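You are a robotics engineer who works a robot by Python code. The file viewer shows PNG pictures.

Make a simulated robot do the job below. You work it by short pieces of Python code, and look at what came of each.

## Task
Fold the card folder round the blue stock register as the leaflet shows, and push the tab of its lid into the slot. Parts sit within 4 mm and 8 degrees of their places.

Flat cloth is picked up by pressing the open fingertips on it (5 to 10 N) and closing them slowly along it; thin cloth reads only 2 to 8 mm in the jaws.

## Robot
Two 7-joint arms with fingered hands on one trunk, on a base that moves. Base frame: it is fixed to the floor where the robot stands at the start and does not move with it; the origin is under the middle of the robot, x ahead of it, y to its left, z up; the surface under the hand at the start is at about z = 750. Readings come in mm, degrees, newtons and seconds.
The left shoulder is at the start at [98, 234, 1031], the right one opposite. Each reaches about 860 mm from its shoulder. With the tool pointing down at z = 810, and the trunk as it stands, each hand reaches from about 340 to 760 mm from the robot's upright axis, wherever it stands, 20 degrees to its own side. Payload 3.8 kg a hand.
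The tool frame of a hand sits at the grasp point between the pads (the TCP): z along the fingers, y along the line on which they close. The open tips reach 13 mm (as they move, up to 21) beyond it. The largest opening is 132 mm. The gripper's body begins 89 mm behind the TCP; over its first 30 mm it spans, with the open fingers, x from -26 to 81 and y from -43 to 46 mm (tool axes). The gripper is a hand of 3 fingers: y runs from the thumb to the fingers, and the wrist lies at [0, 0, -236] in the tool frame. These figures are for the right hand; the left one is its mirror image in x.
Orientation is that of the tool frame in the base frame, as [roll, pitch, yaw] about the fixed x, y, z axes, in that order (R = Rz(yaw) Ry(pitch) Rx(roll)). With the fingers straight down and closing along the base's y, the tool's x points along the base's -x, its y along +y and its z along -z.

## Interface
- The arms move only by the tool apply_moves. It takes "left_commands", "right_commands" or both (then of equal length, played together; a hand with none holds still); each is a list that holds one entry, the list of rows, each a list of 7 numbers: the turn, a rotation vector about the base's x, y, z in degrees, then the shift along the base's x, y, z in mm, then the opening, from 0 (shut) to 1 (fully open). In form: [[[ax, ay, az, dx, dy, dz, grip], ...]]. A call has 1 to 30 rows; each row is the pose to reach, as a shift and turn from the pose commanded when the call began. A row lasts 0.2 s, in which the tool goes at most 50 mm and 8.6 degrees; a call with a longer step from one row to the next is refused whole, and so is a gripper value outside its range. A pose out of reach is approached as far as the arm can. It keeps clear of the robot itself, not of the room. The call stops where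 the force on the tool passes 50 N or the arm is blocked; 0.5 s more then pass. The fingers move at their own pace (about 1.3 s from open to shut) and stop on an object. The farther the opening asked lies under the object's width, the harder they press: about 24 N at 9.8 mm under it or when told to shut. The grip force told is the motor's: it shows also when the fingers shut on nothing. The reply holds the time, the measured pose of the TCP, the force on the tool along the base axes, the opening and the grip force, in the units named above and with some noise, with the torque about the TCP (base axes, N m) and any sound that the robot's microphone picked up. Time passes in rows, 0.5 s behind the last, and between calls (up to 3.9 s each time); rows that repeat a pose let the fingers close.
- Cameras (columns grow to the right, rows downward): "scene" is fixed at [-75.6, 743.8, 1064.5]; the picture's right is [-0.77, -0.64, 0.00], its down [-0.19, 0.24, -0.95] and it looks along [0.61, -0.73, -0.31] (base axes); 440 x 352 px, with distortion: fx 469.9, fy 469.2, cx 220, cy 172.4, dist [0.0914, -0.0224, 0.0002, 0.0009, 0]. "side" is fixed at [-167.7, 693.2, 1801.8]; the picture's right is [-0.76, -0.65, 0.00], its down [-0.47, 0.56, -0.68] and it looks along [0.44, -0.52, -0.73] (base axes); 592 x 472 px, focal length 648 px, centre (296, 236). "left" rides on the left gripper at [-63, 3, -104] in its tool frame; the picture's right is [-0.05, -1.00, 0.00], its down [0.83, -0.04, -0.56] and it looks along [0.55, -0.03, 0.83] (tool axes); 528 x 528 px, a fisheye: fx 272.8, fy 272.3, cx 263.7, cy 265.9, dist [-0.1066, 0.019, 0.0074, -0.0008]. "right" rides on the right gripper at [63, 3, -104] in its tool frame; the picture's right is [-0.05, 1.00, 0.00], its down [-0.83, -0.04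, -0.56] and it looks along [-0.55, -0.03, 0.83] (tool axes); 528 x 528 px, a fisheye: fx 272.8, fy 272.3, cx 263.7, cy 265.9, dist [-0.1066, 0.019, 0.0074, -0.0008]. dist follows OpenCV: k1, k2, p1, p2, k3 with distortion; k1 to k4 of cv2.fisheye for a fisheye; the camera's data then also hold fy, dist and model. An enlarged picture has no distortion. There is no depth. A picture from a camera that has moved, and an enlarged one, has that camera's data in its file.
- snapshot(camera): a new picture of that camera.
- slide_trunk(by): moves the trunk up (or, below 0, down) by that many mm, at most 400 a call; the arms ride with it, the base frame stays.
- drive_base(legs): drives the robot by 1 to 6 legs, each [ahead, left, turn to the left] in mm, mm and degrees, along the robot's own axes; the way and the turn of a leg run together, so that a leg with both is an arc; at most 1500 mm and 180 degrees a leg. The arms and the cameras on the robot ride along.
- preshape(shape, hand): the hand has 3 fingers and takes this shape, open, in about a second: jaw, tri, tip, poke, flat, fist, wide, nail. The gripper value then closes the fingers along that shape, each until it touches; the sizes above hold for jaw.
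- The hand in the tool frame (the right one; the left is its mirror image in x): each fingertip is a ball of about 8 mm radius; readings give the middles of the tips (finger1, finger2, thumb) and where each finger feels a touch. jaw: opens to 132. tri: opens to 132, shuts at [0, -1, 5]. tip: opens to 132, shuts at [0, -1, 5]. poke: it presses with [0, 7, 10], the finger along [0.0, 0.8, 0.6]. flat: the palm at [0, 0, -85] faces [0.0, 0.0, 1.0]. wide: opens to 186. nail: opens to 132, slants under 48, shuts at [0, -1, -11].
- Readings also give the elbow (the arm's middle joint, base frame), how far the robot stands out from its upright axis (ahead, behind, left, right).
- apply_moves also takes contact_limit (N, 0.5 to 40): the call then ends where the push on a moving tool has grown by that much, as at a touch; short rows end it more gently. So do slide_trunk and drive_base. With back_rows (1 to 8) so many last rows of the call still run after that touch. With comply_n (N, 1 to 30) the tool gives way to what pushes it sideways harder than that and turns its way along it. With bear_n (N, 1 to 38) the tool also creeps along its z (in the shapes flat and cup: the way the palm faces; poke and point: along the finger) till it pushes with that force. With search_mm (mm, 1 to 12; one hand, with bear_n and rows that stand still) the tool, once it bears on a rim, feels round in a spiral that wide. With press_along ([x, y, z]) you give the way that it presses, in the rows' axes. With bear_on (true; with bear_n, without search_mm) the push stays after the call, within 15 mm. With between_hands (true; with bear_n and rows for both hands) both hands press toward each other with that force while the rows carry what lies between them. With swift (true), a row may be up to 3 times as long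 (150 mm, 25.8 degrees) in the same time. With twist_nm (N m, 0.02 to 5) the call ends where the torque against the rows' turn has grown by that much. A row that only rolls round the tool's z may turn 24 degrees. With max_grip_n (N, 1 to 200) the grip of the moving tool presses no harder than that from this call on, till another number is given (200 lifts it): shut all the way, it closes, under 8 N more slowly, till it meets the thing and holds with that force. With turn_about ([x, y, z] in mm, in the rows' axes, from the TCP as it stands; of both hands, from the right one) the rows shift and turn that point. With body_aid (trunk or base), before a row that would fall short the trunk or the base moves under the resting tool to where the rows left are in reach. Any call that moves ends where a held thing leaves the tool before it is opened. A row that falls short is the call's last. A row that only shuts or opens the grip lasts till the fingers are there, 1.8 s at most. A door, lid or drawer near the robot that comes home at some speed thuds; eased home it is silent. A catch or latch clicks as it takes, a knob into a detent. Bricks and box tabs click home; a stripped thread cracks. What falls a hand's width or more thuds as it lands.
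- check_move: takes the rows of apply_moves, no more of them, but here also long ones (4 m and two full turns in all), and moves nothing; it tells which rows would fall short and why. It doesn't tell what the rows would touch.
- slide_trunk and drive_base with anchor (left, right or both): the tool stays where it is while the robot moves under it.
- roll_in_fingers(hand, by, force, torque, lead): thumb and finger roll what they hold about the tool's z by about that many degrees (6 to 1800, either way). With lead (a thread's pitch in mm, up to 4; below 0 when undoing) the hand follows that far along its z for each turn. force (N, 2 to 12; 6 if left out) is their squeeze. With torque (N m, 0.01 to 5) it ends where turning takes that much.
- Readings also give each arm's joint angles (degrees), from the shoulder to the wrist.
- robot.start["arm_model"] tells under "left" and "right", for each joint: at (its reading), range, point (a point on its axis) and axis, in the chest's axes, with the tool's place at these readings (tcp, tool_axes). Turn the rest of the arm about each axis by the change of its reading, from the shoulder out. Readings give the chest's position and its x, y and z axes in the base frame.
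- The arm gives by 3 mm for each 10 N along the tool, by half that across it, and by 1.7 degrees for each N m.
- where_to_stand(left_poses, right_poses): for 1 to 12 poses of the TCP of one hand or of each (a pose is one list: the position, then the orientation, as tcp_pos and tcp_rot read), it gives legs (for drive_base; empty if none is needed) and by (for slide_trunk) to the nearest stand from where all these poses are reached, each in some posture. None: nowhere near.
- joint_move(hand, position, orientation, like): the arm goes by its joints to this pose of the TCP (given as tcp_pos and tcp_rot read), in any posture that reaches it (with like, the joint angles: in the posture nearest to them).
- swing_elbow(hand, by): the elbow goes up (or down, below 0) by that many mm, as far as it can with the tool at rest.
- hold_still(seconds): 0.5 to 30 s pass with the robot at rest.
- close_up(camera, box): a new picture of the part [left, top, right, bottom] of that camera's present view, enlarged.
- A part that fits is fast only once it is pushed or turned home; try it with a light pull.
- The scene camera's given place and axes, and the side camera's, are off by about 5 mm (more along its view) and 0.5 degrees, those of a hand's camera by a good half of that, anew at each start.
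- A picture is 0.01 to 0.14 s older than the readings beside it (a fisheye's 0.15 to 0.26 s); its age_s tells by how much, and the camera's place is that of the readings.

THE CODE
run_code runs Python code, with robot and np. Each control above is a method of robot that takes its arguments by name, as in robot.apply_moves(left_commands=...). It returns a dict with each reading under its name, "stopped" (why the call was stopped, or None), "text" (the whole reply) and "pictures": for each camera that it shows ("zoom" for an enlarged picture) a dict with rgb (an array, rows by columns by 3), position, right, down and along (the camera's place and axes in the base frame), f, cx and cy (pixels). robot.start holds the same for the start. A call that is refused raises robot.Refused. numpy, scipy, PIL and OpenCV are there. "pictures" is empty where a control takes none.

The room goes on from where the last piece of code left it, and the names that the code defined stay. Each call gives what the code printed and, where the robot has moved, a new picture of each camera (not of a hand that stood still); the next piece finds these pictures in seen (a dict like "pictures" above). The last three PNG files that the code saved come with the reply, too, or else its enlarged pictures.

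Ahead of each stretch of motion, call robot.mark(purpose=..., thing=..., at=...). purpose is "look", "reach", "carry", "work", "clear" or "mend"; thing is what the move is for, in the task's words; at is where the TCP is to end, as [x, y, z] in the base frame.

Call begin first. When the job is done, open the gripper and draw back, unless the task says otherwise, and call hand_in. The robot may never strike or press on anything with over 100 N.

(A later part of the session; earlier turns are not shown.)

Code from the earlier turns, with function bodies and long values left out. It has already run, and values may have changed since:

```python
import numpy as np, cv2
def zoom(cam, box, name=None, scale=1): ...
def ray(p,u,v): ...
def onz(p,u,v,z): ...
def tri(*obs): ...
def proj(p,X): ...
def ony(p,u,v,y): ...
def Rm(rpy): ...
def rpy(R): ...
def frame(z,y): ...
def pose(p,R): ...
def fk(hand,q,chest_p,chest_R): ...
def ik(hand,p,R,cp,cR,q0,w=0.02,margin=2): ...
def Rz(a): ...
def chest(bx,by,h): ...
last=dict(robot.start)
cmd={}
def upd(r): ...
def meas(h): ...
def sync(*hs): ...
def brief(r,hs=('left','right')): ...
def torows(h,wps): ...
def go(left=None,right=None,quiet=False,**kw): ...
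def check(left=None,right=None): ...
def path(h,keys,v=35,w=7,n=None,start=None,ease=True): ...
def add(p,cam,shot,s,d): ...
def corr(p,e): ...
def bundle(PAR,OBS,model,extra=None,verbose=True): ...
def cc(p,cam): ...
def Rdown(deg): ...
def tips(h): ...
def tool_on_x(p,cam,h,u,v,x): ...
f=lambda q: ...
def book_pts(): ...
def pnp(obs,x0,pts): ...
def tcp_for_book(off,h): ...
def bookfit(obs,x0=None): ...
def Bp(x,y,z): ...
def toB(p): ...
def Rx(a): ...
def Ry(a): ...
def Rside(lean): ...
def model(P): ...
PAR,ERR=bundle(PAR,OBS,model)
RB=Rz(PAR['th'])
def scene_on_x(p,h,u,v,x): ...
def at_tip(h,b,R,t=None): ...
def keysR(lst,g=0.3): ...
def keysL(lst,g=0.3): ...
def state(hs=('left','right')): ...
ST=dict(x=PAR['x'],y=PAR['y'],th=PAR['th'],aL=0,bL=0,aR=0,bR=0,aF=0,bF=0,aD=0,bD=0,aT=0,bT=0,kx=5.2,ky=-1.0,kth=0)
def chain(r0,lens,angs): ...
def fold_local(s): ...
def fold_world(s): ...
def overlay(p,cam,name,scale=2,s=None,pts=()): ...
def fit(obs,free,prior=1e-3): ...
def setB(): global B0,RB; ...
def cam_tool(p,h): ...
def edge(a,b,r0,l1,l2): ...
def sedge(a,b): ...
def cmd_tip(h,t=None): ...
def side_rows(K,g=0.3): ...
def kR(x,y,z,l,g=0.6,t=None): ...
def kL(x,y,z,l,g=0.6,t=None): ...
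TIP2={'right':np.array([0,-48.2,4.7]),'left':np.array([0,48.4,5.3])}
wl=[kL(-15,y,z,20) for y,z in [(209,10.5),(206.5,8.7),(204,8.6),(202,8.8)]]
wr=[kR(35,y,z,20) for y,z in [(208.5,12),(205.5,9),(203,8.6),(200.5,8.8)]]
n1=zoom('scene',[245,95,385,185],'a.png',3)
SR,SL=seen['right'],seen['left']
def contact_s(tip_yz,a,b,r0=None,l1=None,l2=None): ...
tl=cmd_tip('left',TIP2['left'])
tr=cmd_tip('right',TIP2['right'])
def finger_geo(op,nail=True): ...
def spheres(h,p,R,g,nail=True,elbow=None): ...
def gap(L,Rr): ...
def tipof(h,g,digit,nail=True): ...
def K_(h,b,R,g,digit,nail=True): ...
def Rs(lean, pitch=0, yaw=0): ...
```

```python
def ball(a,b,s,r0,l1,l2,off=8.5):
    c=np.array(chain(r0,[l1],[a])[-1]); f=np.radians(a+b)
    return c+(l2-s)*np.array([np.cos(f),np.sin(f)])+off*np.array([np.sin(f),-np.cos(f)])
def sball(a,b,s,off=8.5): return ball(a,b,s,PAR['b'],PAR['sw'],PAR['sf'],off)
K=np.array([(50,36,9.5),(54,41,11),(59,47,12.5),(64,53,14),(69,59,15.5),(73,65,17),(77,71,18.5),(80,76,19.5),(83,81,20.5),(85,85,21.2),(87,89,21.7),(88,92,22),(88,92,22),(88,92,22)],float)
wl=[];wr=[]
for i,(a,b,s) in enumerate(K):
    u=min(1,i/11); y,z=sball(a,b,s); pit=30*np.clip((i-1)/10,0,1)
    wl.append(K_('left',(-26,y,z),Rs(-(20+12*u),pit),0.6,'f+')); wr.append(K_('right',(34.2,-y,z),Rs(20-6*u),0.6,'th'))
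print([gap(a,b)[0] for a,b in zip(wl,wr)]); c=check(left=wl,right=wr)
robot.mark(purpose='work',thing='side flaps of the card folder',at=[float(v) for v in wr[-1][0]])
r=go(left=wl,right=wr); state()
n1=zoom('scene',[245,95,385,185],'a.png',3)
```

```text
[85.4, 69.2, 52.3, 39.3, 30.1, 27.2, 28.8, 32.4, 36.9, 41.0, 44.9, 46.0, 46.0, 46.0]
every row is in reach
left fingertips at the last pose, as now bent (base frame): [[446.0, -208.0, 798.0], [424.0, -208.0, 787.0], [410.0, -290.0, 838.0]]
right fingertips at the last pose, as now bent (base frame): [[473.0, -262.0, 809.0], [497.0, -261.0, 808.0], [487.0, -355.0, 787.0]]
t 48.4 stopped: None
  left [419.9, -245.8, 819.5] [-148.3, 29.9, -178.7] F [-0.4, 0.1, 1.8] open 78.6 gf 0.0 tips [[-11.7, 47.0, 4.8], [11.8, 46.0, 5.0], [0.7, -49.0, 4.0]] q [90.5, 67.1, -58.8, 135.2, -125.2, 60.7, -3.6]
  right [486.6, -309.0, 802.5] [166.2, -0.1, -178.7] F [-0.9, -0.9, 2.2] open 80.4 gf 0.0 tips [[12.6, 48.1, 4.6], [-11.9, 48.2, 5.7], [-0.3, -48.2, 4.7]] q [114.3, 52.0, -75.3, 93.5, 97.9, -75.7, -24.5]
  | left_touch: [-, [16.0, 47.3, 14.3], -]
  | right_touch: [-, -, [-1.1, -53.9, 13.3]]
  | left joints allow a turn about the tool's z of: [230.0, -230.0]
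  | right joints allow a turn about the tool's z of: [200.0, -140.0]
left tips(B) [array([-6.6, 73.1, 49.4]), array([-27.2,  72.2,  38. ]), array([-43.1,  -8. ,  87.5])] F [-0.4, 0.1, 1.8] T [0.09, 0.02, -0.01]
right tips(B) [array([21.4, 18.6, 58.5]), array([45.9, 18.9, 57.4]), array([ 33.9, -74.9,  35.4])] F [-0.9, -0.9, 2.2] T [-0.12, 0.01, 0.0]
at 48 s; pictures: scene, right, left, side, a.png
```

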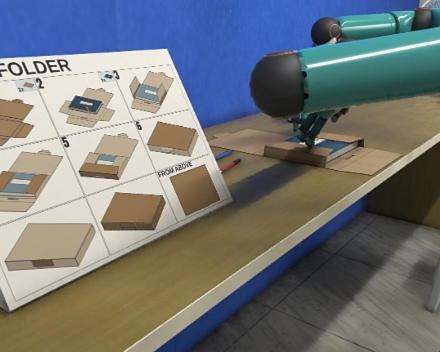

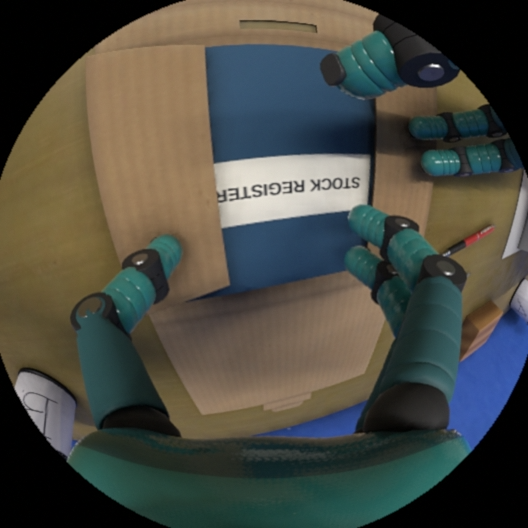

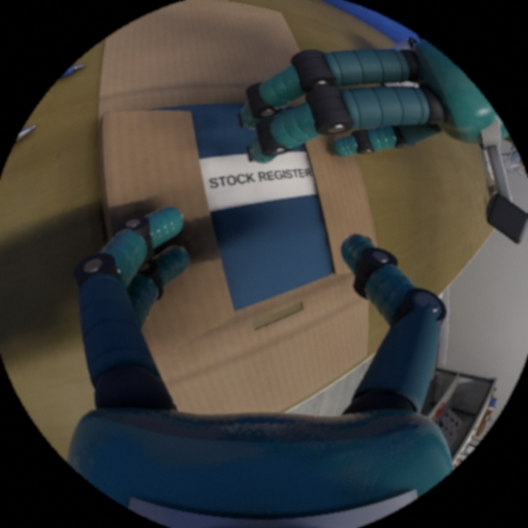

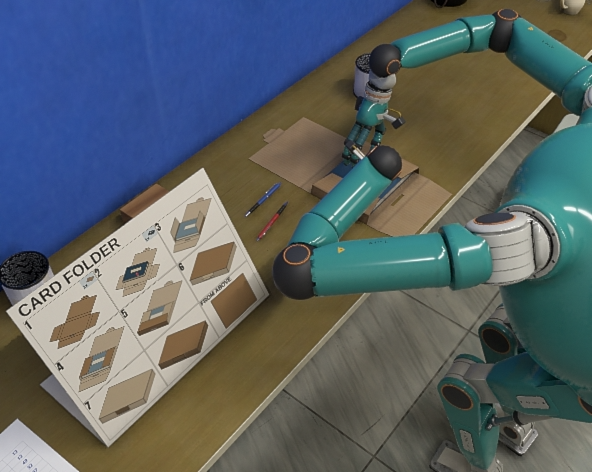

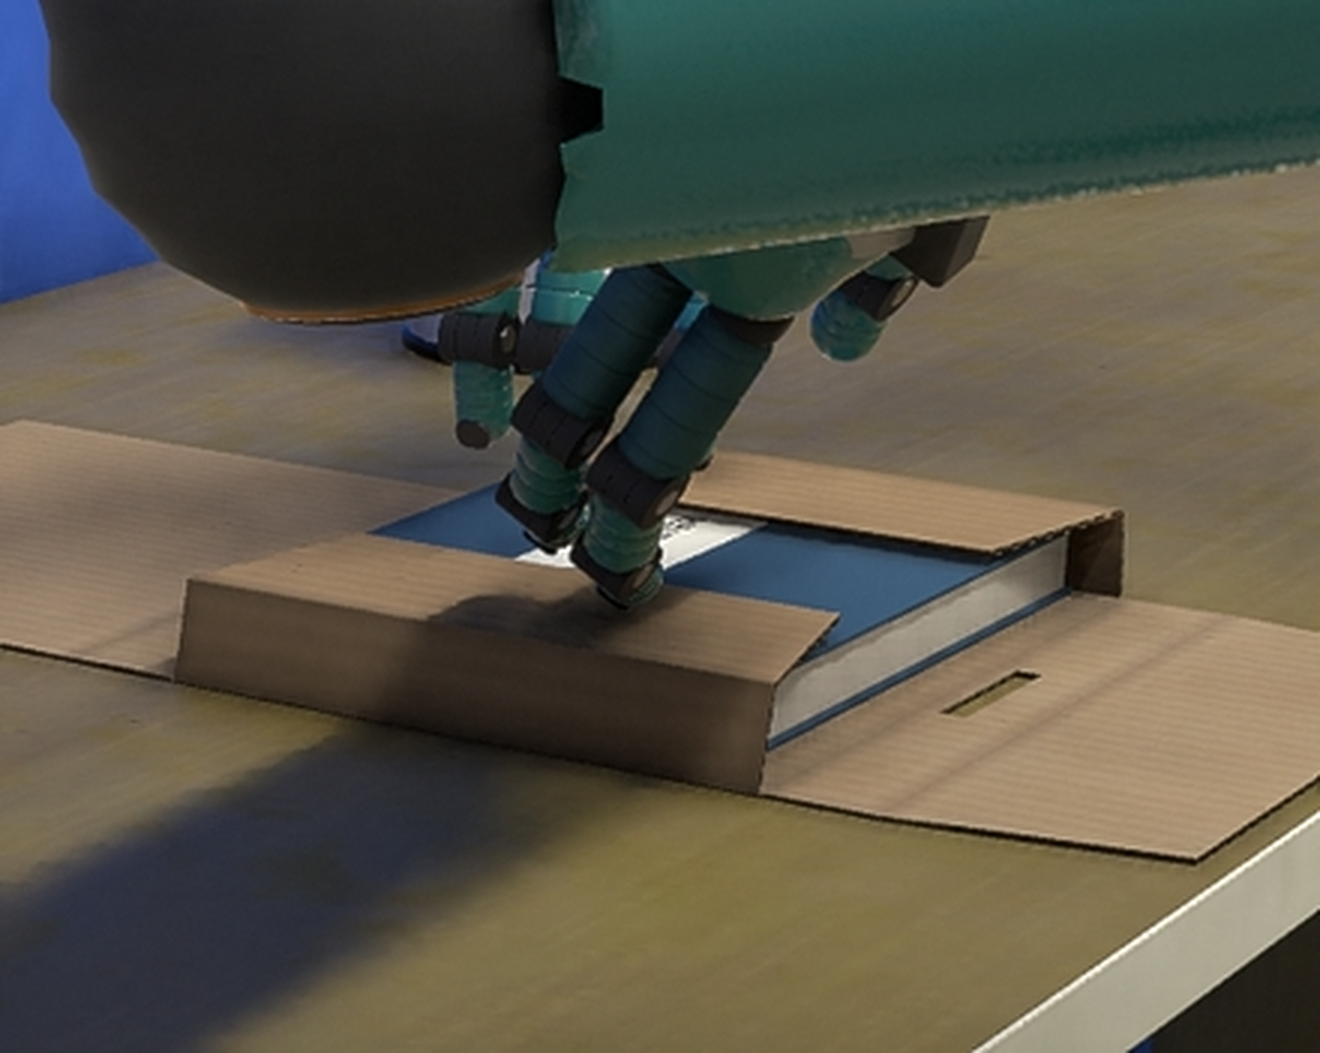

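```python
SR,SL=seen['right'],seen['left']
fit([(n1,'scene',3,dict(b_fl=(760,796),b_fr=(1121,597),F_l=(1195,860),L_f=(839,616),L_b=(365,533),Lc_f=(775,684),Lc_b=(189,579),R_f=(992,554),Rc_f=(1122,511),D_r=(20,421),b_bl=(173,681),B_fr=(1072,593),B_fl=(766,750))),
     (SR,'right',1,dict(R_f=(205,45),R_b=(230,285))),(SL,'left',1,dict(L_b=(192,111),L_f=(235,310),R_f=(335,273)))],['x','y','th','aL','bL','aR','bR'],prior=0.02)
setB(); state()
tl=cmd_tip('left',tipof('left',.6,'f+')); tr=cmd_tip('right',tipof('right',.6,'th')); print(tl,tr)
print(contact_s((tl[1],tl[2]),ST['aL'],ST['bL']),contact_s((-tr[1],tr[2]),ST['aR'],ST['bR']), sedge(ST['aL'],ST['bL']),sedge(ST['aR'],ST['bR']))
overlay(n1,'scene','a.png',3)
```

```text
{'x': 452.7, 'y': -284.7, 'th': 1.8, 'aL': 99.7, 'bL': 80.7, 'aR': -247.2, 'bR': 428.8} rms mm 2.07 [('b_fl', [2.0, -1.2]), ('F_l', [1.8, -0.8]), ('L_b', [-3.5, 0.5]), ('Lc_f', [1.3, -2.0]), ('Lc_b', [1.4, -1.8]), ('R_f', [-1.6, 0.4]), ('Rc_f', [-1.7, 0.4]), ('b_bl', [1.5, -1.0]), ('B_fl', [-8.1, 4.9]), ('L_f', [1.6, 3.1])]
left tips(B) [array([-6.7, 77.2, 49.4]), array([-27.3,  76.4,  38. ]), array([-43.7,  -3.8,  87.5])] F [-0.4, 0.1, 1.8] T [0.09, 0.02, -0.01]
right tips(B) [array([21. , 22.6, 58.5]), array([45.5, 22.7, 57.4]), array([ 33. , -71. ,  35.4])] F [-0.9, -0.9, 2.2] T [-0.12, 0.01, 0.0]
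[-26.1  79.4  35.7] [ 33.4 -71.3  35.7]
(np.float64(31.77856776917634), np.float64(9.03931174345209)) (np.float64(29.895274539701983), np.float64(11.420596786822172)) [47.7 26.4] [41.8 23.4]
at 48 s; pictures: a.png
```

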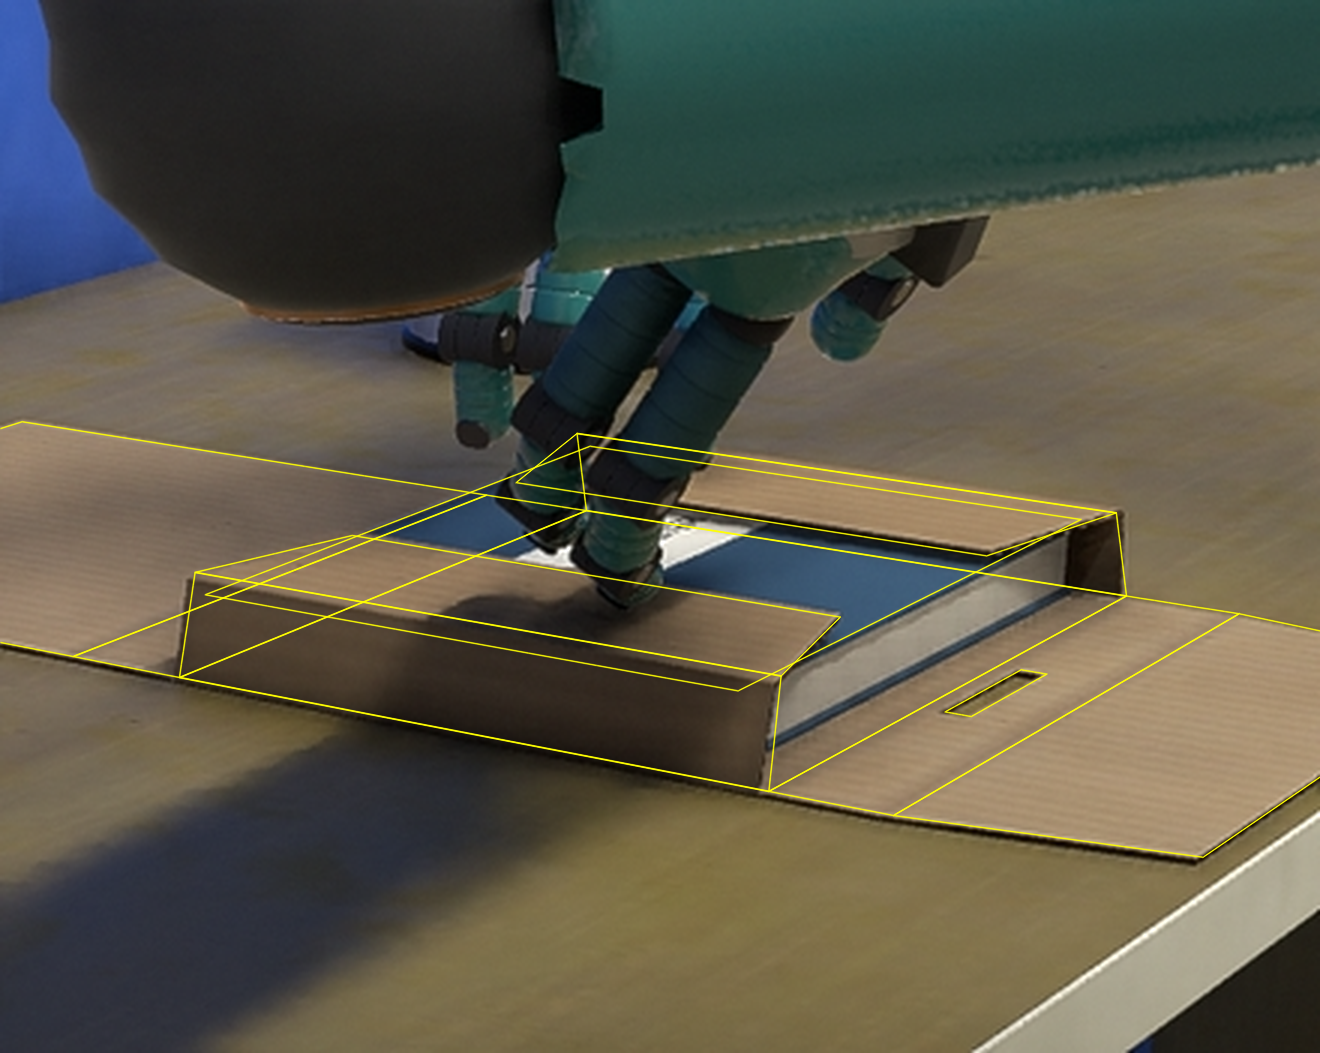

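```python
ST.update(x=452.1,y=-281,th=1.3,aL=100,bL=80,aR=100,bR=80)
n2=zoom('right',[60,10,330,330],'b.png',2); n3=zoom('left',[80,80,400,360],'c.png',2)
fit([(n1,'scene',3,dict(b_fl=(760,796),b_fr=(1122,597),F_l=(1195,860),L_f=(839,616),L_b=(365,535),Lc_f=(775,685),Lc_b=(190,581),R_f=(992,554),Rc_f=(1121,513),D_r=(20,421),b_bl=(173,680),si_l=(943,714),si_r=(1014,673))),
     (SR,'right',1,dict(R_f=(205,45),R_b=(230,285))),(SL,'left',1,dict(L_b=(192,111),L_f=(235,310),R_f=(335,273)))],['x','y','th','aL','bL','aR','bR'],prior=0.02)
setB()
tl=cmd_tip('left',tipof('left',.6,'f+')); tr=cmd_tip('right',tipof('right',.6,'th')); print(tl,tr)
print(contact_s((tl[1],tl[2]),ST['aL'],ST['bL']),contact_s((-tr[1],tr[2]),ST['aR'],ST['bR']), sedge(ST['aL'],ST['bL']),sedge(ST['aR'],ST['bR']))
overlay(n2,'right','b.png',2); overlay(n3,'left','c.png',2)
```

```text
{'x': 452.5, 'y': -281.4, 'th': 1.4, 'aL': 108.1, 'bL': 71.8, 'aR': 105.7, 'bR': 76.9} rms mm 1.07 [('L_b', [-3.2, 0.2]), ('Lc_b', [1.3, -1.7]), ('L_f', [1.5, 2.8]), ('R_f', [1.3, 1.6])]
[-26.5  76.   35.7] [ 33.9 -74.4  35.7]
(np.float64(32.10886873726395), np.float64(9.781147992956349)) (np.float64(29.94381483564938), np.float64(10.79739298587032)) [43.8 25.9] [45.  23.5]
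at 48 s; pictures: b.png, c.png
```

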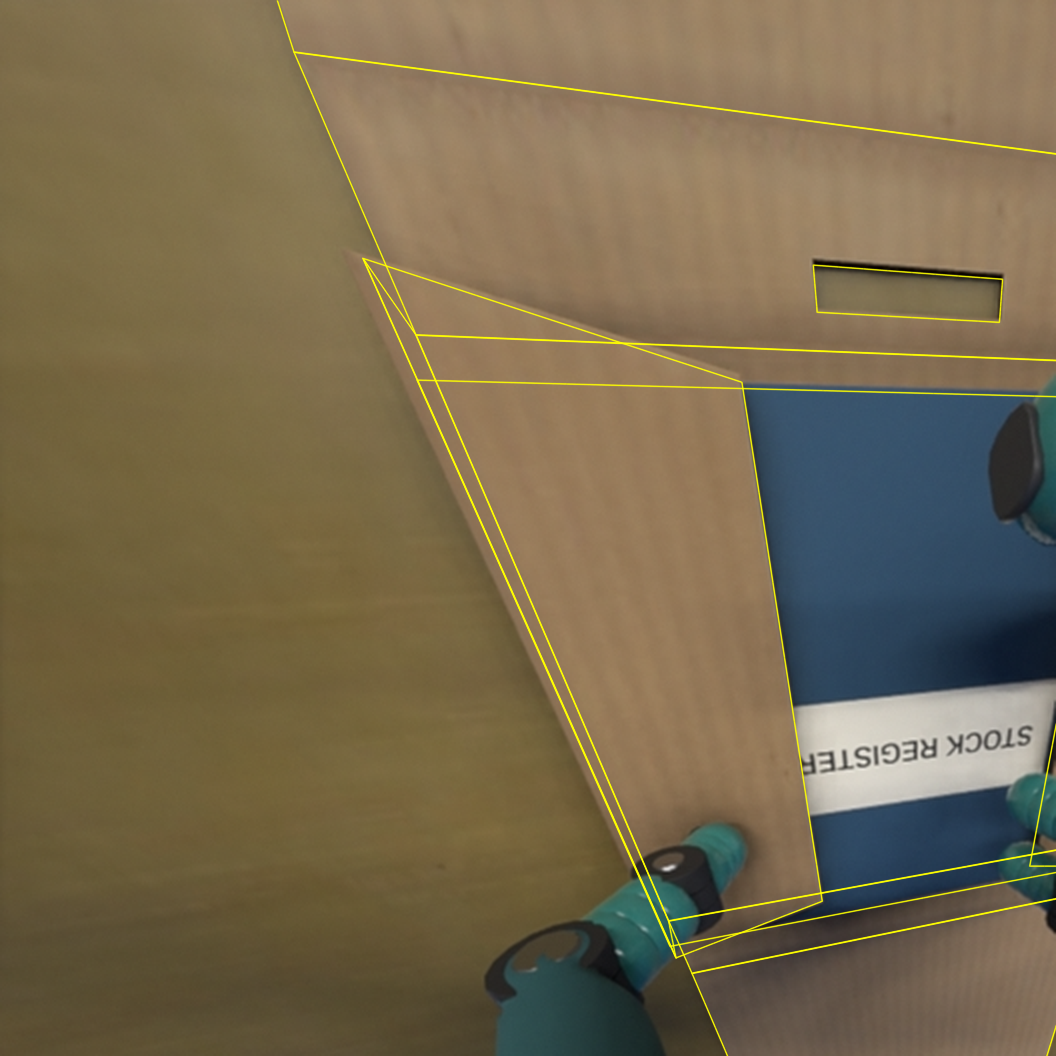

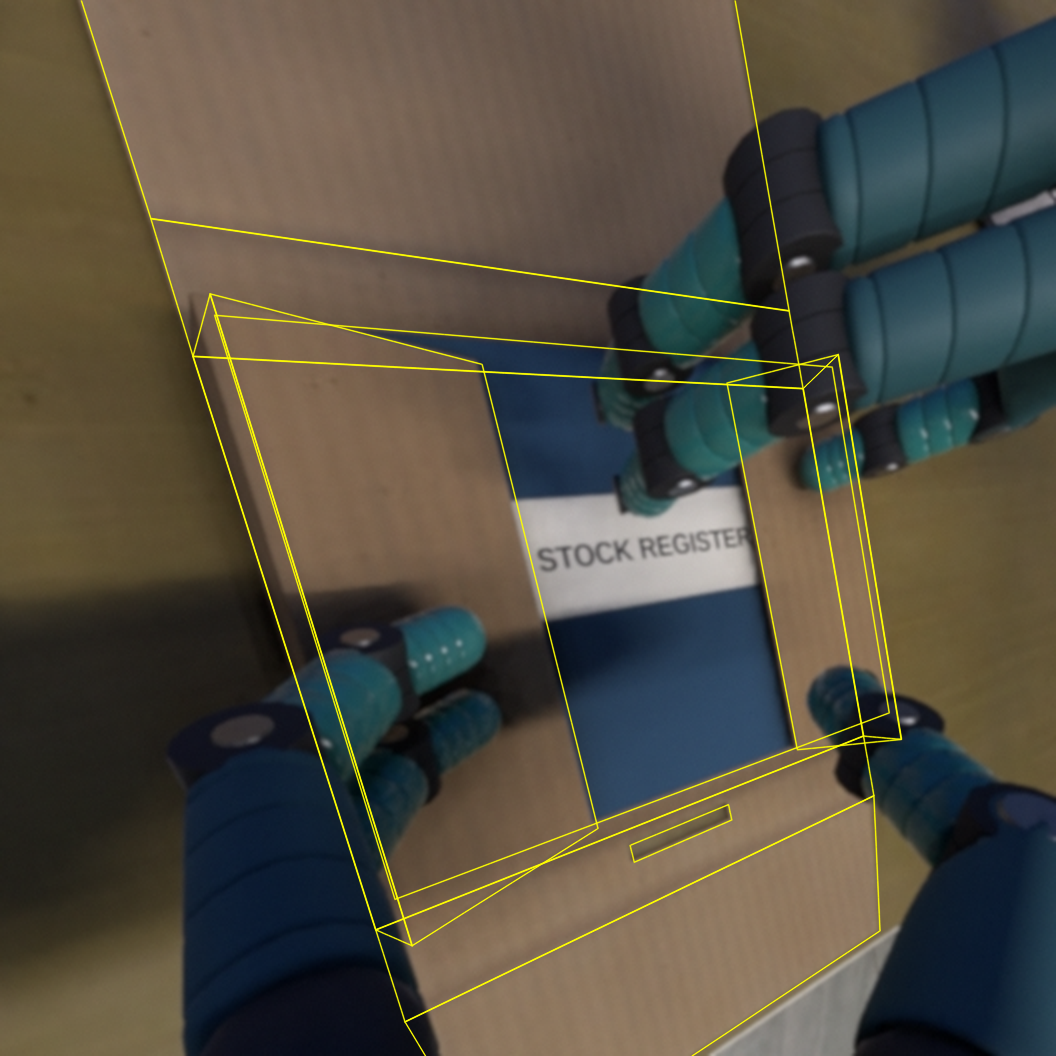

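```python
cl,cr=cmd['left'],cmd['right']
K=[(0,2),(0.5,3.5),(2.5,4),(5,4),(7.5,4),(9.5,4),(9.5,4),(9.5,4)]
wl=[(cl[0]+RB@[0,d,-z],cl[1],0.6) for d,z in K]
wr=[(cr[0]+RB@[0,-d,-z+1],cr[1],0.6) for d,z in K]
robot.mark(purpose='work',thing='side flaps of the card folder',at=[float(v) for v in wr[-1][0]])
r=go(left=wl,right=wr); state()
n1=zoom('scene',[245,95,385,185],'a.png',3)
```

```text
t 50.5 stopped: None
  left [420.1, -236.4, 815.8] [-148.0, 29.9, -178.8] F [-0.7, -2.6, 4.4] open 78.0 gf 0.0 tips [[-11.7, 47.0, 4.8], [12.0, 47.0, 5.0], [0.7, -49.0, 4.0]] q [89.3, 68.8, -58.4, 135.6, -125.0, 59.2, -4.6]
  right [485.3, -318.6, 801.5] [166.2, 0.0, -178.6] F [0.2, 1.5, 5.3] open 81.2 gf 0.0 tips [[12.6, 48.1, 4.6], [-11.9, 48.2, 5.7], [0.0, -49.9, 4.9]] q [113.8, 53.3, -75.0, 94.6, 97.8, -75.6, -25.0]
  | left_touch: [-, [16.3, 47.6, 13.9], -]
  | right_touch: [-, -, [-0.1, -55.6, 13.5]]
  | left joints allow a turn about the tool's z of: [230.0, -230.0]
  | right joints allow a turn about the tool's z of: [200.0, -140.0]
left tips(B) [array([-6.5, 83.1, 45.5]), array([-27. ,  83. ,  33.6]), array([-43.3,   2.2,  84. ])] F [-0.7, -2.6, 4.4] T [0.1, 0.01, -0.02]
right tips(B) [array([19.3,  9.8, 57.5]), array([43.8, 10.2, 56.5]), array([ 31.8, -85.3,  33.8])] F [0.2, 1.5, 5.3] T [-0.27, 0.01, 0.02]
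at 51 s; pictures: scene, right, left, side, a.png
```

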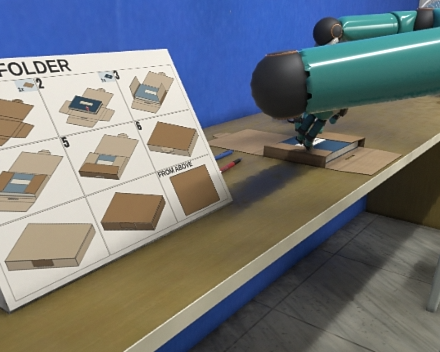

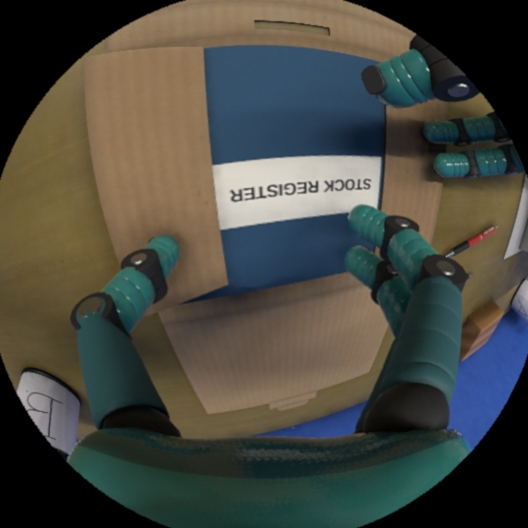

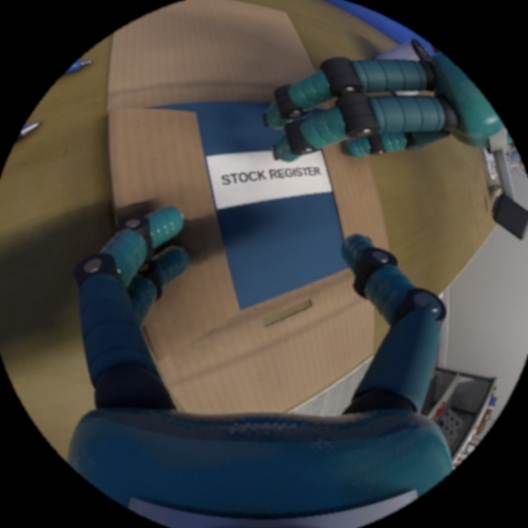

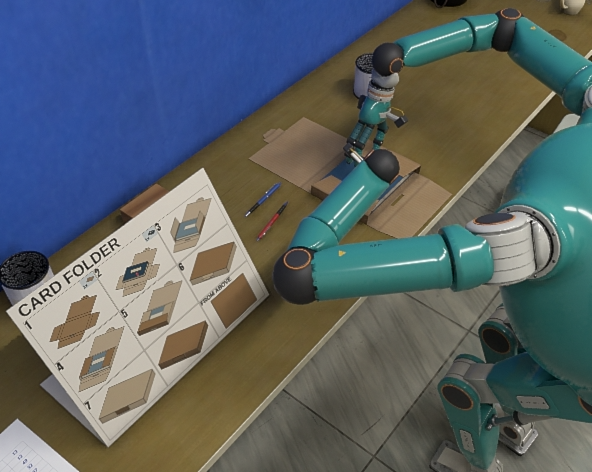

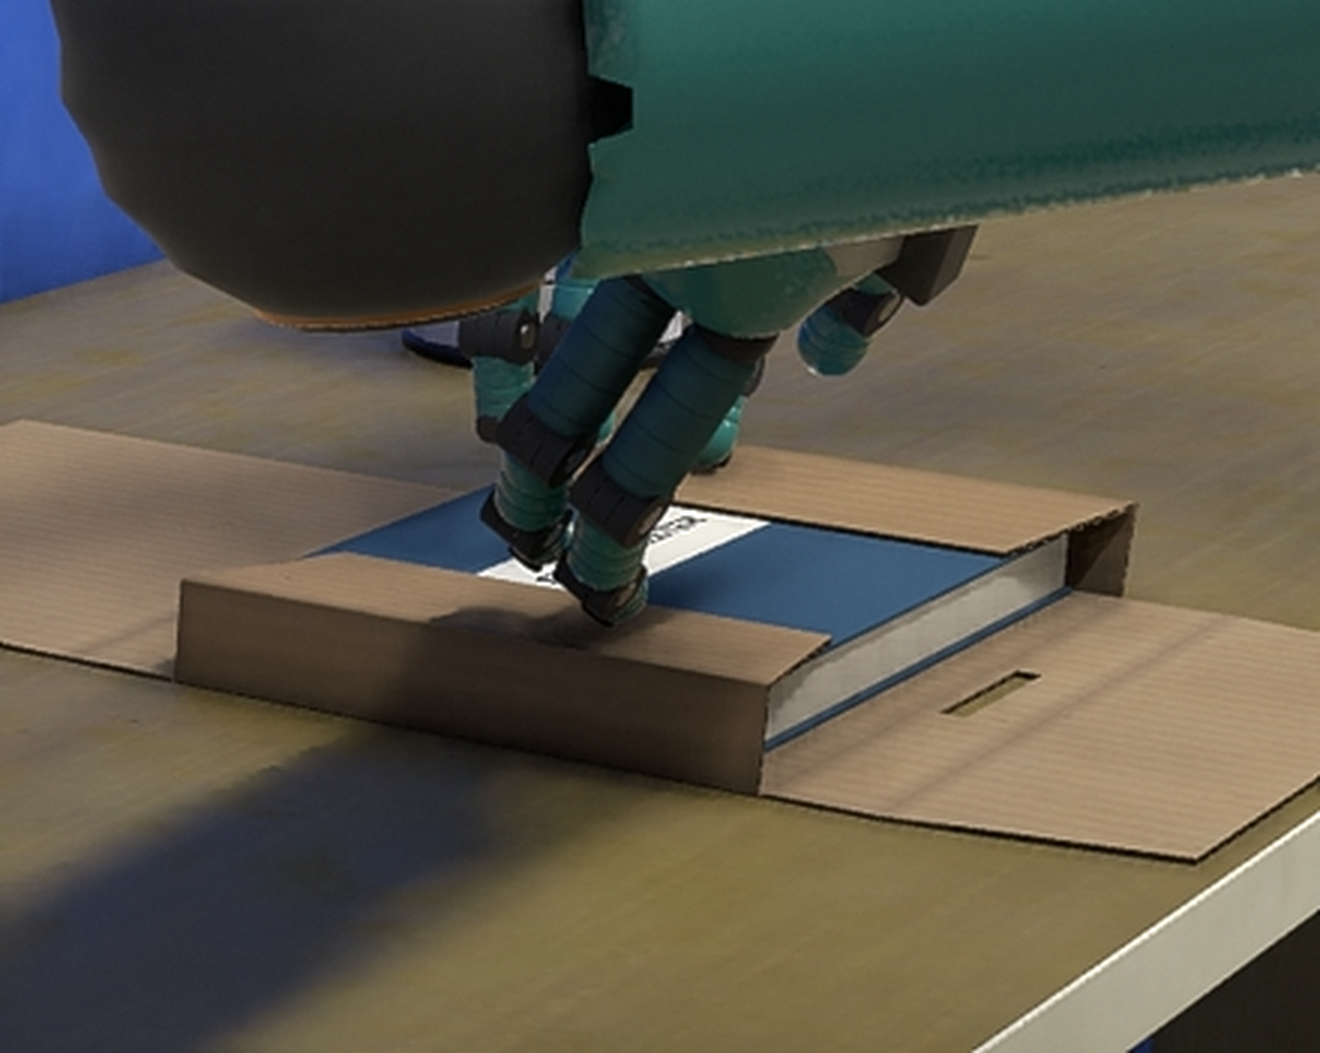

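```python
ST.update(aL=91,bL=96,aR=84,bR=103)
cp=np.array(last['chest position']); cR=np.array(last['chest axes']).T
def ikq(h,k,q0=None):
    q,e,er=ik(h,k[0],k[1],cp,cR,last[h+'_joint angles'] if q0 is None else q0); return q.round(0),round(e,1),round(er,1),toB(fk(h,q,cp,cR)[2][5]).round(0)
for pr in (0,-12,-22):
    Rr=K_('right',(33,-81,33),Rs(1,pr),1.0,'th'); print('right pitch',pr,ikq('right',Rr))
    for yaw,lean,pit,g,y in [(0,30,30,.6,60),(0,30,15,.6,60),(0,25,0,.6,70),(45,30,0,.6,50),(45,30,20,.6,40),(45,35,10,.45,30),(90,35,0,.45,0),(90,45,0,.45,0),(90,35,0,.6,0),(60,35,10,.45,20)]:
        R=RB@Ry(-pit)@Rz(yaw)@Rx(-lean)@Rdown(90)
        L=K_('left',(-45,y,41),R,g,'f'); L0=K_('left',(-188,y,9),R,g,'f')
        print('  ',yaw,lean,pit,g,y,gap(L,Rr), (ikq('left',L),ikq('left',L0)) if pr==0 else '')
print('thumb j3',tool_on_x(n2,'right','right',668/2,864/2,11))
```

```text
right pitch 0 (array([120.,  41., -81.,  86.,  95., -84., -20.]), np.float64(0.0), np.float64(0.0), array([ 33., -11., 275.]))
   0 30 30 0.6 60 (34.6, 'th_mid', 'cam') ((array([  92.,   62.,  -60.,  140., -130.,   69.,    4.]), np.float64(0.0), np.float64(0.0), array([-161.,  139.,  243.])), (array([  69.,   27.,  -39.,  142., -131.,  113.,   -8.]), np.float64(45.5), np.float64(17.1), array([-213.,   87.,  238.])))
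   0 30 15 0.6 60 (9.6, 'th_prox', 'cam') ((array([  96.,   63.,  -58.,  129., -107.,   66.,   -4.]), np.float64(0.0), np.float64(0.0), array([-105.,  139.,  266.])), (array([  63.,   27.,  -28.,  142., -121.,  113.,   -7.]), np.float64(23.0), np.float64(9.5), array([-192.,  118.,  242.])))
   0 25 0 0.6 70 (-14.4, 'th_prox', 'cam') ((array([ 98.,  58., -56., 116., -89.,  75., -11.]), np.float64(0.0), np.float64(0.0), array([-45., 129., 280.])), (array([  65.,   30.,  -28.,  142., -112.,  113.,    2.]), np.float64(0.7), np.float64(0.3), array([-186.,  128.,  248.])))
   45 30 0 0.6 50 (-7.5, 'th_prox', 'palm') ((array([  96.,   55.,  -55.,  126., -116.,   81.,   45.]), np.float64(0.0), np.float64(0.0), array([-101.,  106.,  274.])), (array([  77.,   32.,  -43.,  142., -127.,  113.,   53.]), np.float64(16.2), np.float64(6.3), array([-211.,   84.,  252.])))
   45 30 20 0.6 40 (-26.8, 'th_prox', 'cam') ((array([  86.,   47.,  -53.,  138., -146.,   92.,   47.]), np.float64(0.0), np.float64(0.0), array([-177.,   96.,  241.])), (array([ 114.,   24.,  -87.,  142., -134.,  113.,   94.]), np.float64(34.8), np.float64(13.4), array([-308.,   12.,  217.])))
   45 35 10 0.45 30 (-26.2, 'th_prox', 'cam') ((array([  86.,   50.,  -52.,  136., -138.,   85.,   48.]), np.float64(0.0), np.float64(0.0), array([-158.,  106.,  244.])), (array([  90.,   30.,  -63.,  142., -138.,  113.,   67.]), np.float64(36.2), np.float64(12.8), array([-258.,   39.,  235.])))
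   90 35 0 0.45 0 (-23.7, 'th_prox', 'cam') ((array([  99.,   33.,  -59.,  122., -137.,  113.,   94.]), np.float64(0.0), np.float64(0.0), array([-152.,    0.,  261.])), (array([ 116.,   25.,  -84.,  139., -123.,  113.,  136.]), np.float64(0.0), np.float64(0.0), array([-295.,    0.,  229.])))
   90 45 0 0.45 0 (-22.5, 'th_prox', 'cam') ((array([ 103.,   34.,  -69.,  127., -144.,  113.,  102.]), np.float64(0.0), np.float64(0.0), array([-189.,    0.,  239.])), (array([ 127.,   18.,  -96.,  141., -124.,  113.,  151.]), np.float64(0.0), np.float64(0.0), array([-332.,    0.,  207.])))
   90 35 0 0.6 0 (-19.7, 'th_mid', 'palm') ((array([  99.,   33.,  -58.,  120., -137.,  113.,   92.]), np.float64(0.0), np.float64(0.0), array([-144.,    0.,  266.])), (array([ 116.,   26.,  -83.,  139., -123.,  113.,  134.]), np.float64(0.0), np.float64(0.0), array([-287.,    0.,  234.])))
   60 35 10 0.45 20 (-23.1, 'th_prox', 'cam') ((array([  85.,   41.,  -52.,  135., -148.,   99.,   60.]), np.float64(0.0), np.float64(0.0), array([-175.,   74.,  241.])), (array([ 114.,   24.,  -87.,  142., -135.,  113.,  110.]), np.float64(25.0), np.float64(9.6), array([-308.,   13.,  213.])))
right pitch -12 (array([119.,  36., -79.,  71., 104., -92., -30.]), np.float64(0.0), np.float64(0.0), array([ 83., -11., 270.]))
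   0 30 30 0.6 60 (40.6, 'f_dist', 'f_dist') 
   0 30 15 0.6 60 (36.1, 'th_prox', 'cam') 
   0 25 0 0.6 70 (11.8, 'th_prox', 'cam') 
   45 30 0 0.6 50 (-12.0, 'th_prox', 'cam') 
   45 30 20 0.6 40 (-2.9, 'th_mid', 'cam') 
   45 35 10 0.45 30 (-4.3, 'th_prox', 'cam') 
   90 35 0 0.45 0 (-16.7, 'th_prox', 'cam') 
   90 45 0 0.45 0 (-15.4, 'th_prox', 'cam') 
   90 35 0 0.6 0 (-24.0, 'th_prox', 'cam') 
   60 35 10 0.45 20 (-11.1, 'th_prox', 'cam') 
right pitch -22 (array([ 118.,   29.,  -77.,   55.,  108., -101.,  -38.]), np.float64(0.0), np.float64(0.0), array([124., -11., 257.]))
   0 30 30 0.6 60 (41.3, 'f_dist', 'f_dist') 
   0 30 15 0.6 60 (39.8, 'f_dist', 'f_dist') 
   0 25 0 0.6 70 (33.8, 'th_prox', 'cam') 
   45 30 0 0.6 50 (-4.9, 'th_prox', 'cam') 
   45 30 20 0.6 40 (17.9, 'th_mid', 'cam') 
   45 35 10 0.45 30 (17.8, 'th_prox', 'cam') 
   90 35 0 0.45 0 (-4.0, 'th_prox', 'cam') 
   90 45 0 0.45 0 (4.9, 'th_prox', 'cam') 
   90 35 0 0.6 0 (-15.1, 'th_prox', 'cam') 
   60 35 10 0.45 20 (10.5, 'th_prox', 'cam') 
thumb j3 [ 11.  -39.1 -22.1]
at 51 s; pictures: none, as the robot has not moved
```

```python
def Rs2(lean,pit): return RB@Ry(-pit)@Rx(lean)@Rdown(90)
tr=cmd_tip('right',tipof('right',.6,'th')); print(tr)
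wr=[]
for i in range(1,12):
    u=i/11; g=0.6+0.4*min(1,i/9); lean=14+(1.2-14)*u**1.3; pit=-12*u
    b=(tr[0]+1*u, tr[1]+3.0*u, tr[2]+1.8*np.sin(np.pi*u)+0.3*u)
    wr.append(K_('right',b,Rs2(lean,pit),g,'th'))
wr+=[wr[-1]]
p,R,g=wr[-1]; print([toB(p+R@tipof('right',g,d)) for d in ('f+','f-','th')])
L=(cmd['left'][0],cmd['left'][1],0.6); print([gap(L,k)[0] for k in wr]); c=check(right=wr)
robot.mark(purpose='work',thing='side flaps of the card folder',at=[float(v) for v in wr[-1][0]])
r=go(right=wr); state(); print(r['left_contact_force'])
n1=zoom('scene',[245,95,385,185],'a.png',3)
```

```text
[ 33.9 -83.9  32.7]
[array([23.7, 67.7, 38. ]), array([47.2, 67.7, 33. ]), array([ 34.9, -80.9,  33. ])]
[46.0, 48.3, 48.8, 43.4, 38.0, 32.7, 27.6, 22.9, 18.7, 18.1, 17.9, 17.9]
every row is in reach
right fingertips at the last pose, as now bent (base frame): [[475.0, -239.0, 788.0], [498.0, -239.0, 782.0], [488.0, -337.0, 784.0]]
t 53.3 stopped: None
  right [487.1, -286.7, 791.1] [179.0, -11.9, -178.8] F [0.6, -0.4, 1.4] open 131.1 gf 0.1 tips [[11.9, 73.6, 4.7], [-11.6, 74.0, 4.8], [0.7, -70.9, 5.3]] q [118.8, 35.6, -79.0, 70.6, 103.5, -91.9, -29.7]
  | left_touch: [-, [16.3, 49.8, 13.2], -]
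  | right_touch: [-, -, [-4.6, -77.7, 12.6]]
  | right joints allow a turn about the tool's z of: [230.0, -140.0]
left tips(B) [array([-6.8, 83. , 47.2]), array([-27.4,  84.1,  34.7]), array([-43.4,   1.9,  85.3])] F [-1.2, -1.4, 5.4] T [0.16, 0.02, 0.07]
right tips(B) [array([22.4, 67.6, 39.2]), array([45.4, 67.9, 34.3]), array([ 32.2, -76.9,  33.8])] F [0.6, -0.4, 1.4] T [-0.11, 0.05, -0.06]
[-1.2, -1.4, 5.4]
at 53 s; pictures: scene, right, side, a.png
```

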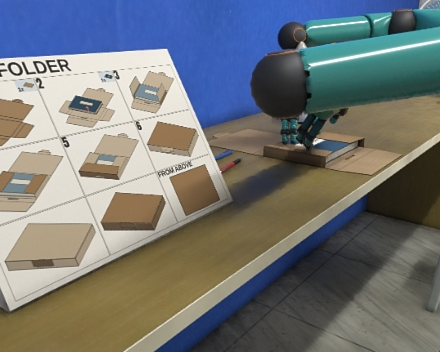

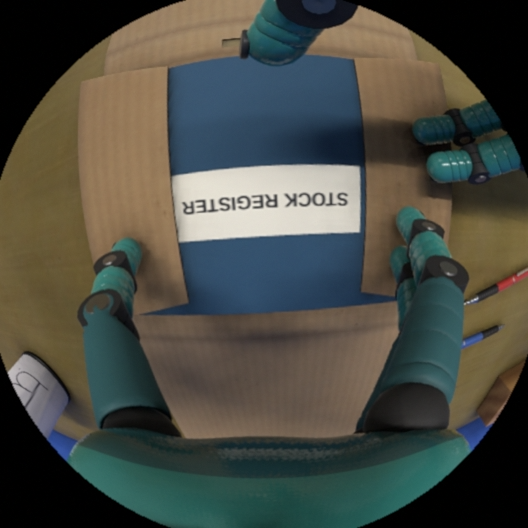

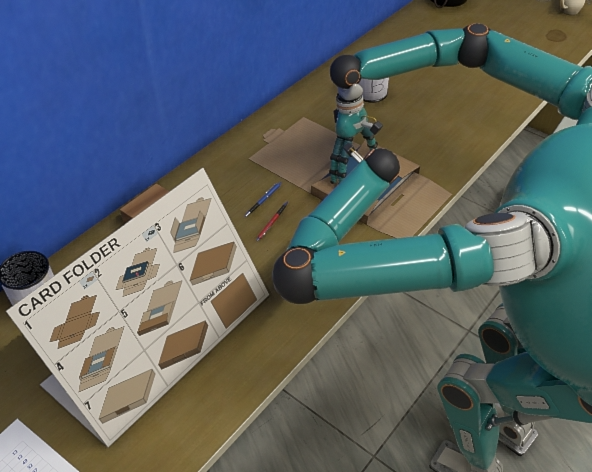

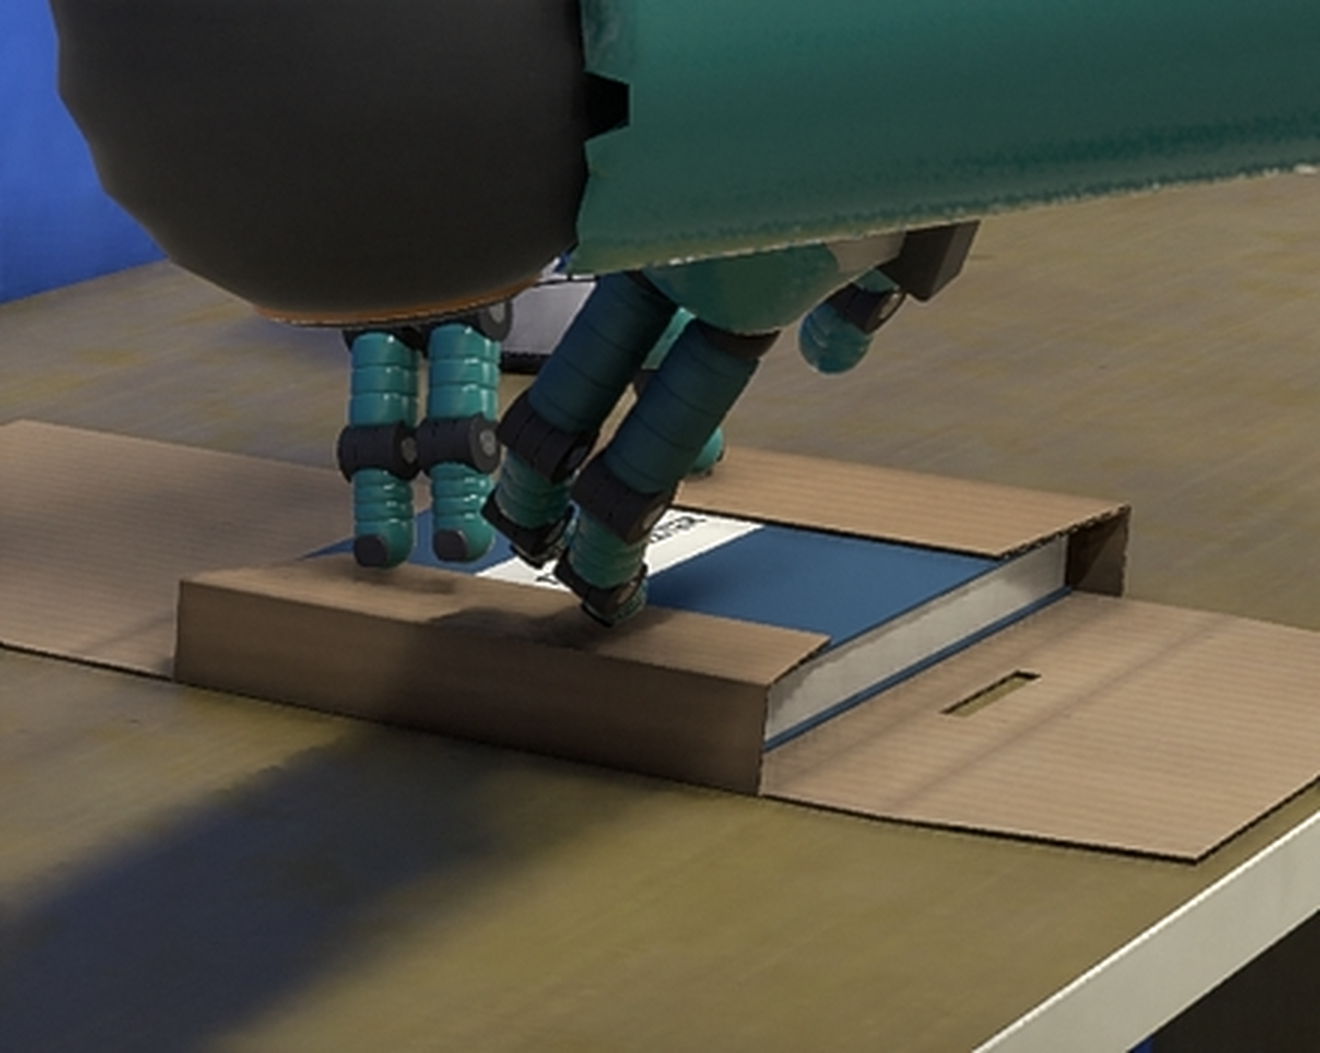

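```python
def RL(yaw,lean,pit=0): return RB@Ry(-pit)@Rz(yaw)@Rx(-lean)@Rdown(90)
Rr=(cmd['right'][0],cmd['right'][1],1.0)
for y in (40,20,0,-20):
    for lean in (1.5,12):
        k=K_('left',(-190,y,8),RL(90,lean),0.34,'f'); print(y,lean,ikq('left',k),gap(k,Rr))
gN=0.33
keys=[K_('left',(-50,80,62),RL(8,28,24),0.55,'f'),K_('left',(-135,35,62),RL(55,12,6),0.4,'f'),K_('left',(-190,0,24),RL(90,1.5),gN,'f')]
wl=path('left',keys,v=30,w=7.5)
print(len(wl),[gap(k,Rr)[0] for k in wl])
print([round(float(min((spheres('left',*k)[0][:,2]-spheres('left',*k)[1]))-751),0) for k in wl])
c=check(left=wl)
```

```text
40 1.5 (array([  99.,   42.,  -67.,  129., -102.,   99.,  107.]), np.float64(0.0), np.float64(0.0), array([-165.,   40.,  234.])) (105.3, 'palm', 'cam')
40 12 (array([  92.,   36.,  -61.,  136., -115.,  112.,  111.]), np.float64(0.0), np.float64(0.0), array([-207.,   40.,  235.])) (112.6, 'th_prox', 'cam')
20 1.5 (array([ 100.,   38.,  -67.,  126., -103.,  100.,  108.]), np.float64(0.0), np.float64(0.0), array([-165.,   20.,  234.])) (100.5, 'palm', 'cam')
20 12 (array([  93.,   32.,  -62.,  133., -116.,  113.,  111.]), np.float64(0.0), np.float64(0.0), array([-207.,   20.,  235.])) (107.5, 'th_prox', 'cam')
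0 1.5 (array([ 100.,   34.,  -67.,  123., -103.,  101.,  109.]), np.float64(0.0), np.float64(0.0), array([-165.,    0.,  234.])) (98.3, 'palm', 'cam')
0 12 (array([  95.,   29.,  -63.,  129., -116.,  113.,  112.]), np.float64(0.0), np.float64(0.0), array([-207.,    0.,  235.])) (105.1, 'th_prox', 'cam')
-20 1.5 (array([ 101.,   31.,  -67.,  120., -104.,  101.,  109.]), np.float64(0.0), np.float64(0.0), array([-165.,  -20.,  234.])) (98.8, 'palm', 'cam')
-20 12 (array([  96.,   26.,  -64.,  126., -117.,  113.,  112.]), np.float64(0.0), np.float64(0.0), array([-207.,  -20.,  235.])) (105.7, 'th_prox', 'cam')
17 [22.0, 34.9, 41.0, 43.7, 45.3, 46.0, 46.0, 44.7, 44.3, 45.5, 49.1, 56.0, 66.6, 70.7, 85.4, 94.4, 95.6]
[27.0, 38.0, 49.0, 50.0, 51.0, 52.0, 52.0, 53.0, 53.0, 53.0, 51.0, 45.0, 35.0, 38.0, 26.0, 18.0, 16.0]
every row is in reach
left fingertips at the last pose, as now bent (base frame): [[246.0, -277.0, 759.0], [245.0, -301.0, 759.0], [342.0, -286.0, 763.0]]
at 53 s; pictures: scene, side
```

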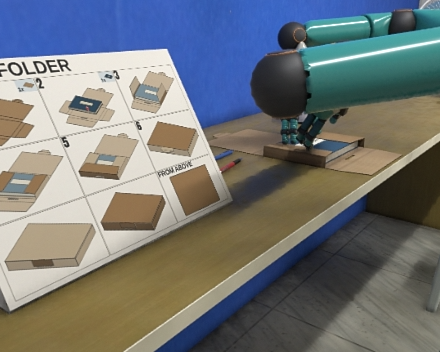

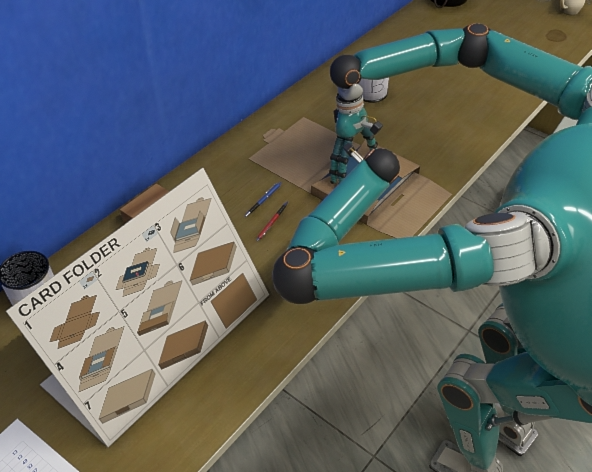

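```python
keys=[K_('left',(-50,80,62),RL(8,28,24),0.55,'f'),K_('left',(-135,45,62),RL(55,12,6),0.4,'f'),K_('left',(-190,20,22),RL(90,1.5),gN,'f')]
wl=path('left',keys,v=30,w=7.5)
wl=[(p,R,(gN if i>=8 else min(g,0.6-0.03*i))) for i,(p,R,g) in enumerate(wl)]
cr=cmd['right']
wr=[(cr[0]+[0,0,-3.2*min(1,(i+1)/3)],cr[1],1.0) for i in range(len(wl))]
robot.mark(purpose='reach',thing='front flap of the card folder',at=[float(v) for v in wl[-1][0]])
r=go(left=wl,right=wr); state()
n1=zoom('scene',[265,105,415,190],'a.png',3)
n3=zoom('left',[130,150,380,350],'c.png',2)
```

```text
t 56.9 stopped: None
  left [292.0, -265.9, 764.0] [-178.3, 0.2, -88.7] F [0.2, -0.8, -0.7] open 42.6 gf 0.0 tips [[-11.5, 28.7, -11.0], [12.7, 30.1, -10.8], [-0.7, -30.6, -12.4]] q [104.5, 39.5, -69.3, 126.8, -99.4, 96.9, 109.4]
  right [488.3, -285.7, 789.1] [179.1, -11.9, -179.1] F [-0.8, 0.7, 5.4] open 131.0 gf 0.0 tips [[11.9, 73.6, 4.7], [-11.6, 74.0, 4.8], [-0.2, -74.4, 4.0]] q [119.1, 35.2, -80.2, 70.0, 104.2, -91.1, -29.9]
  | right_touch: [-, [-14.9, 78.0, 12.3], [-5.4, -82.3, 10.7]]
  | left joints allow a turn about the tool's z of: [280.0, -60.0]
  | right joints allow a turn about the tool's z of: [230.0, -140.0]
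left tips(B) [array([-189. ,   31.1,   23.2]), array([-190.5,    6.9,   22.9]), array([-129.8,   20.1,   26.3])] F [0.2, -0.8, -0.7] T [0.03, 0.02, -0.01]
right tips(B) [array([24. , 68.6, 37.1]), array([47. , 68.8, 32.1]), array([ 34.1, -79.5,  33. ])] F [-0.8, 0.7, 5.4] T [-0.26, -0.02, -0.08]
at 57 s; pictures: scene, left, side, a.png, c.png
```

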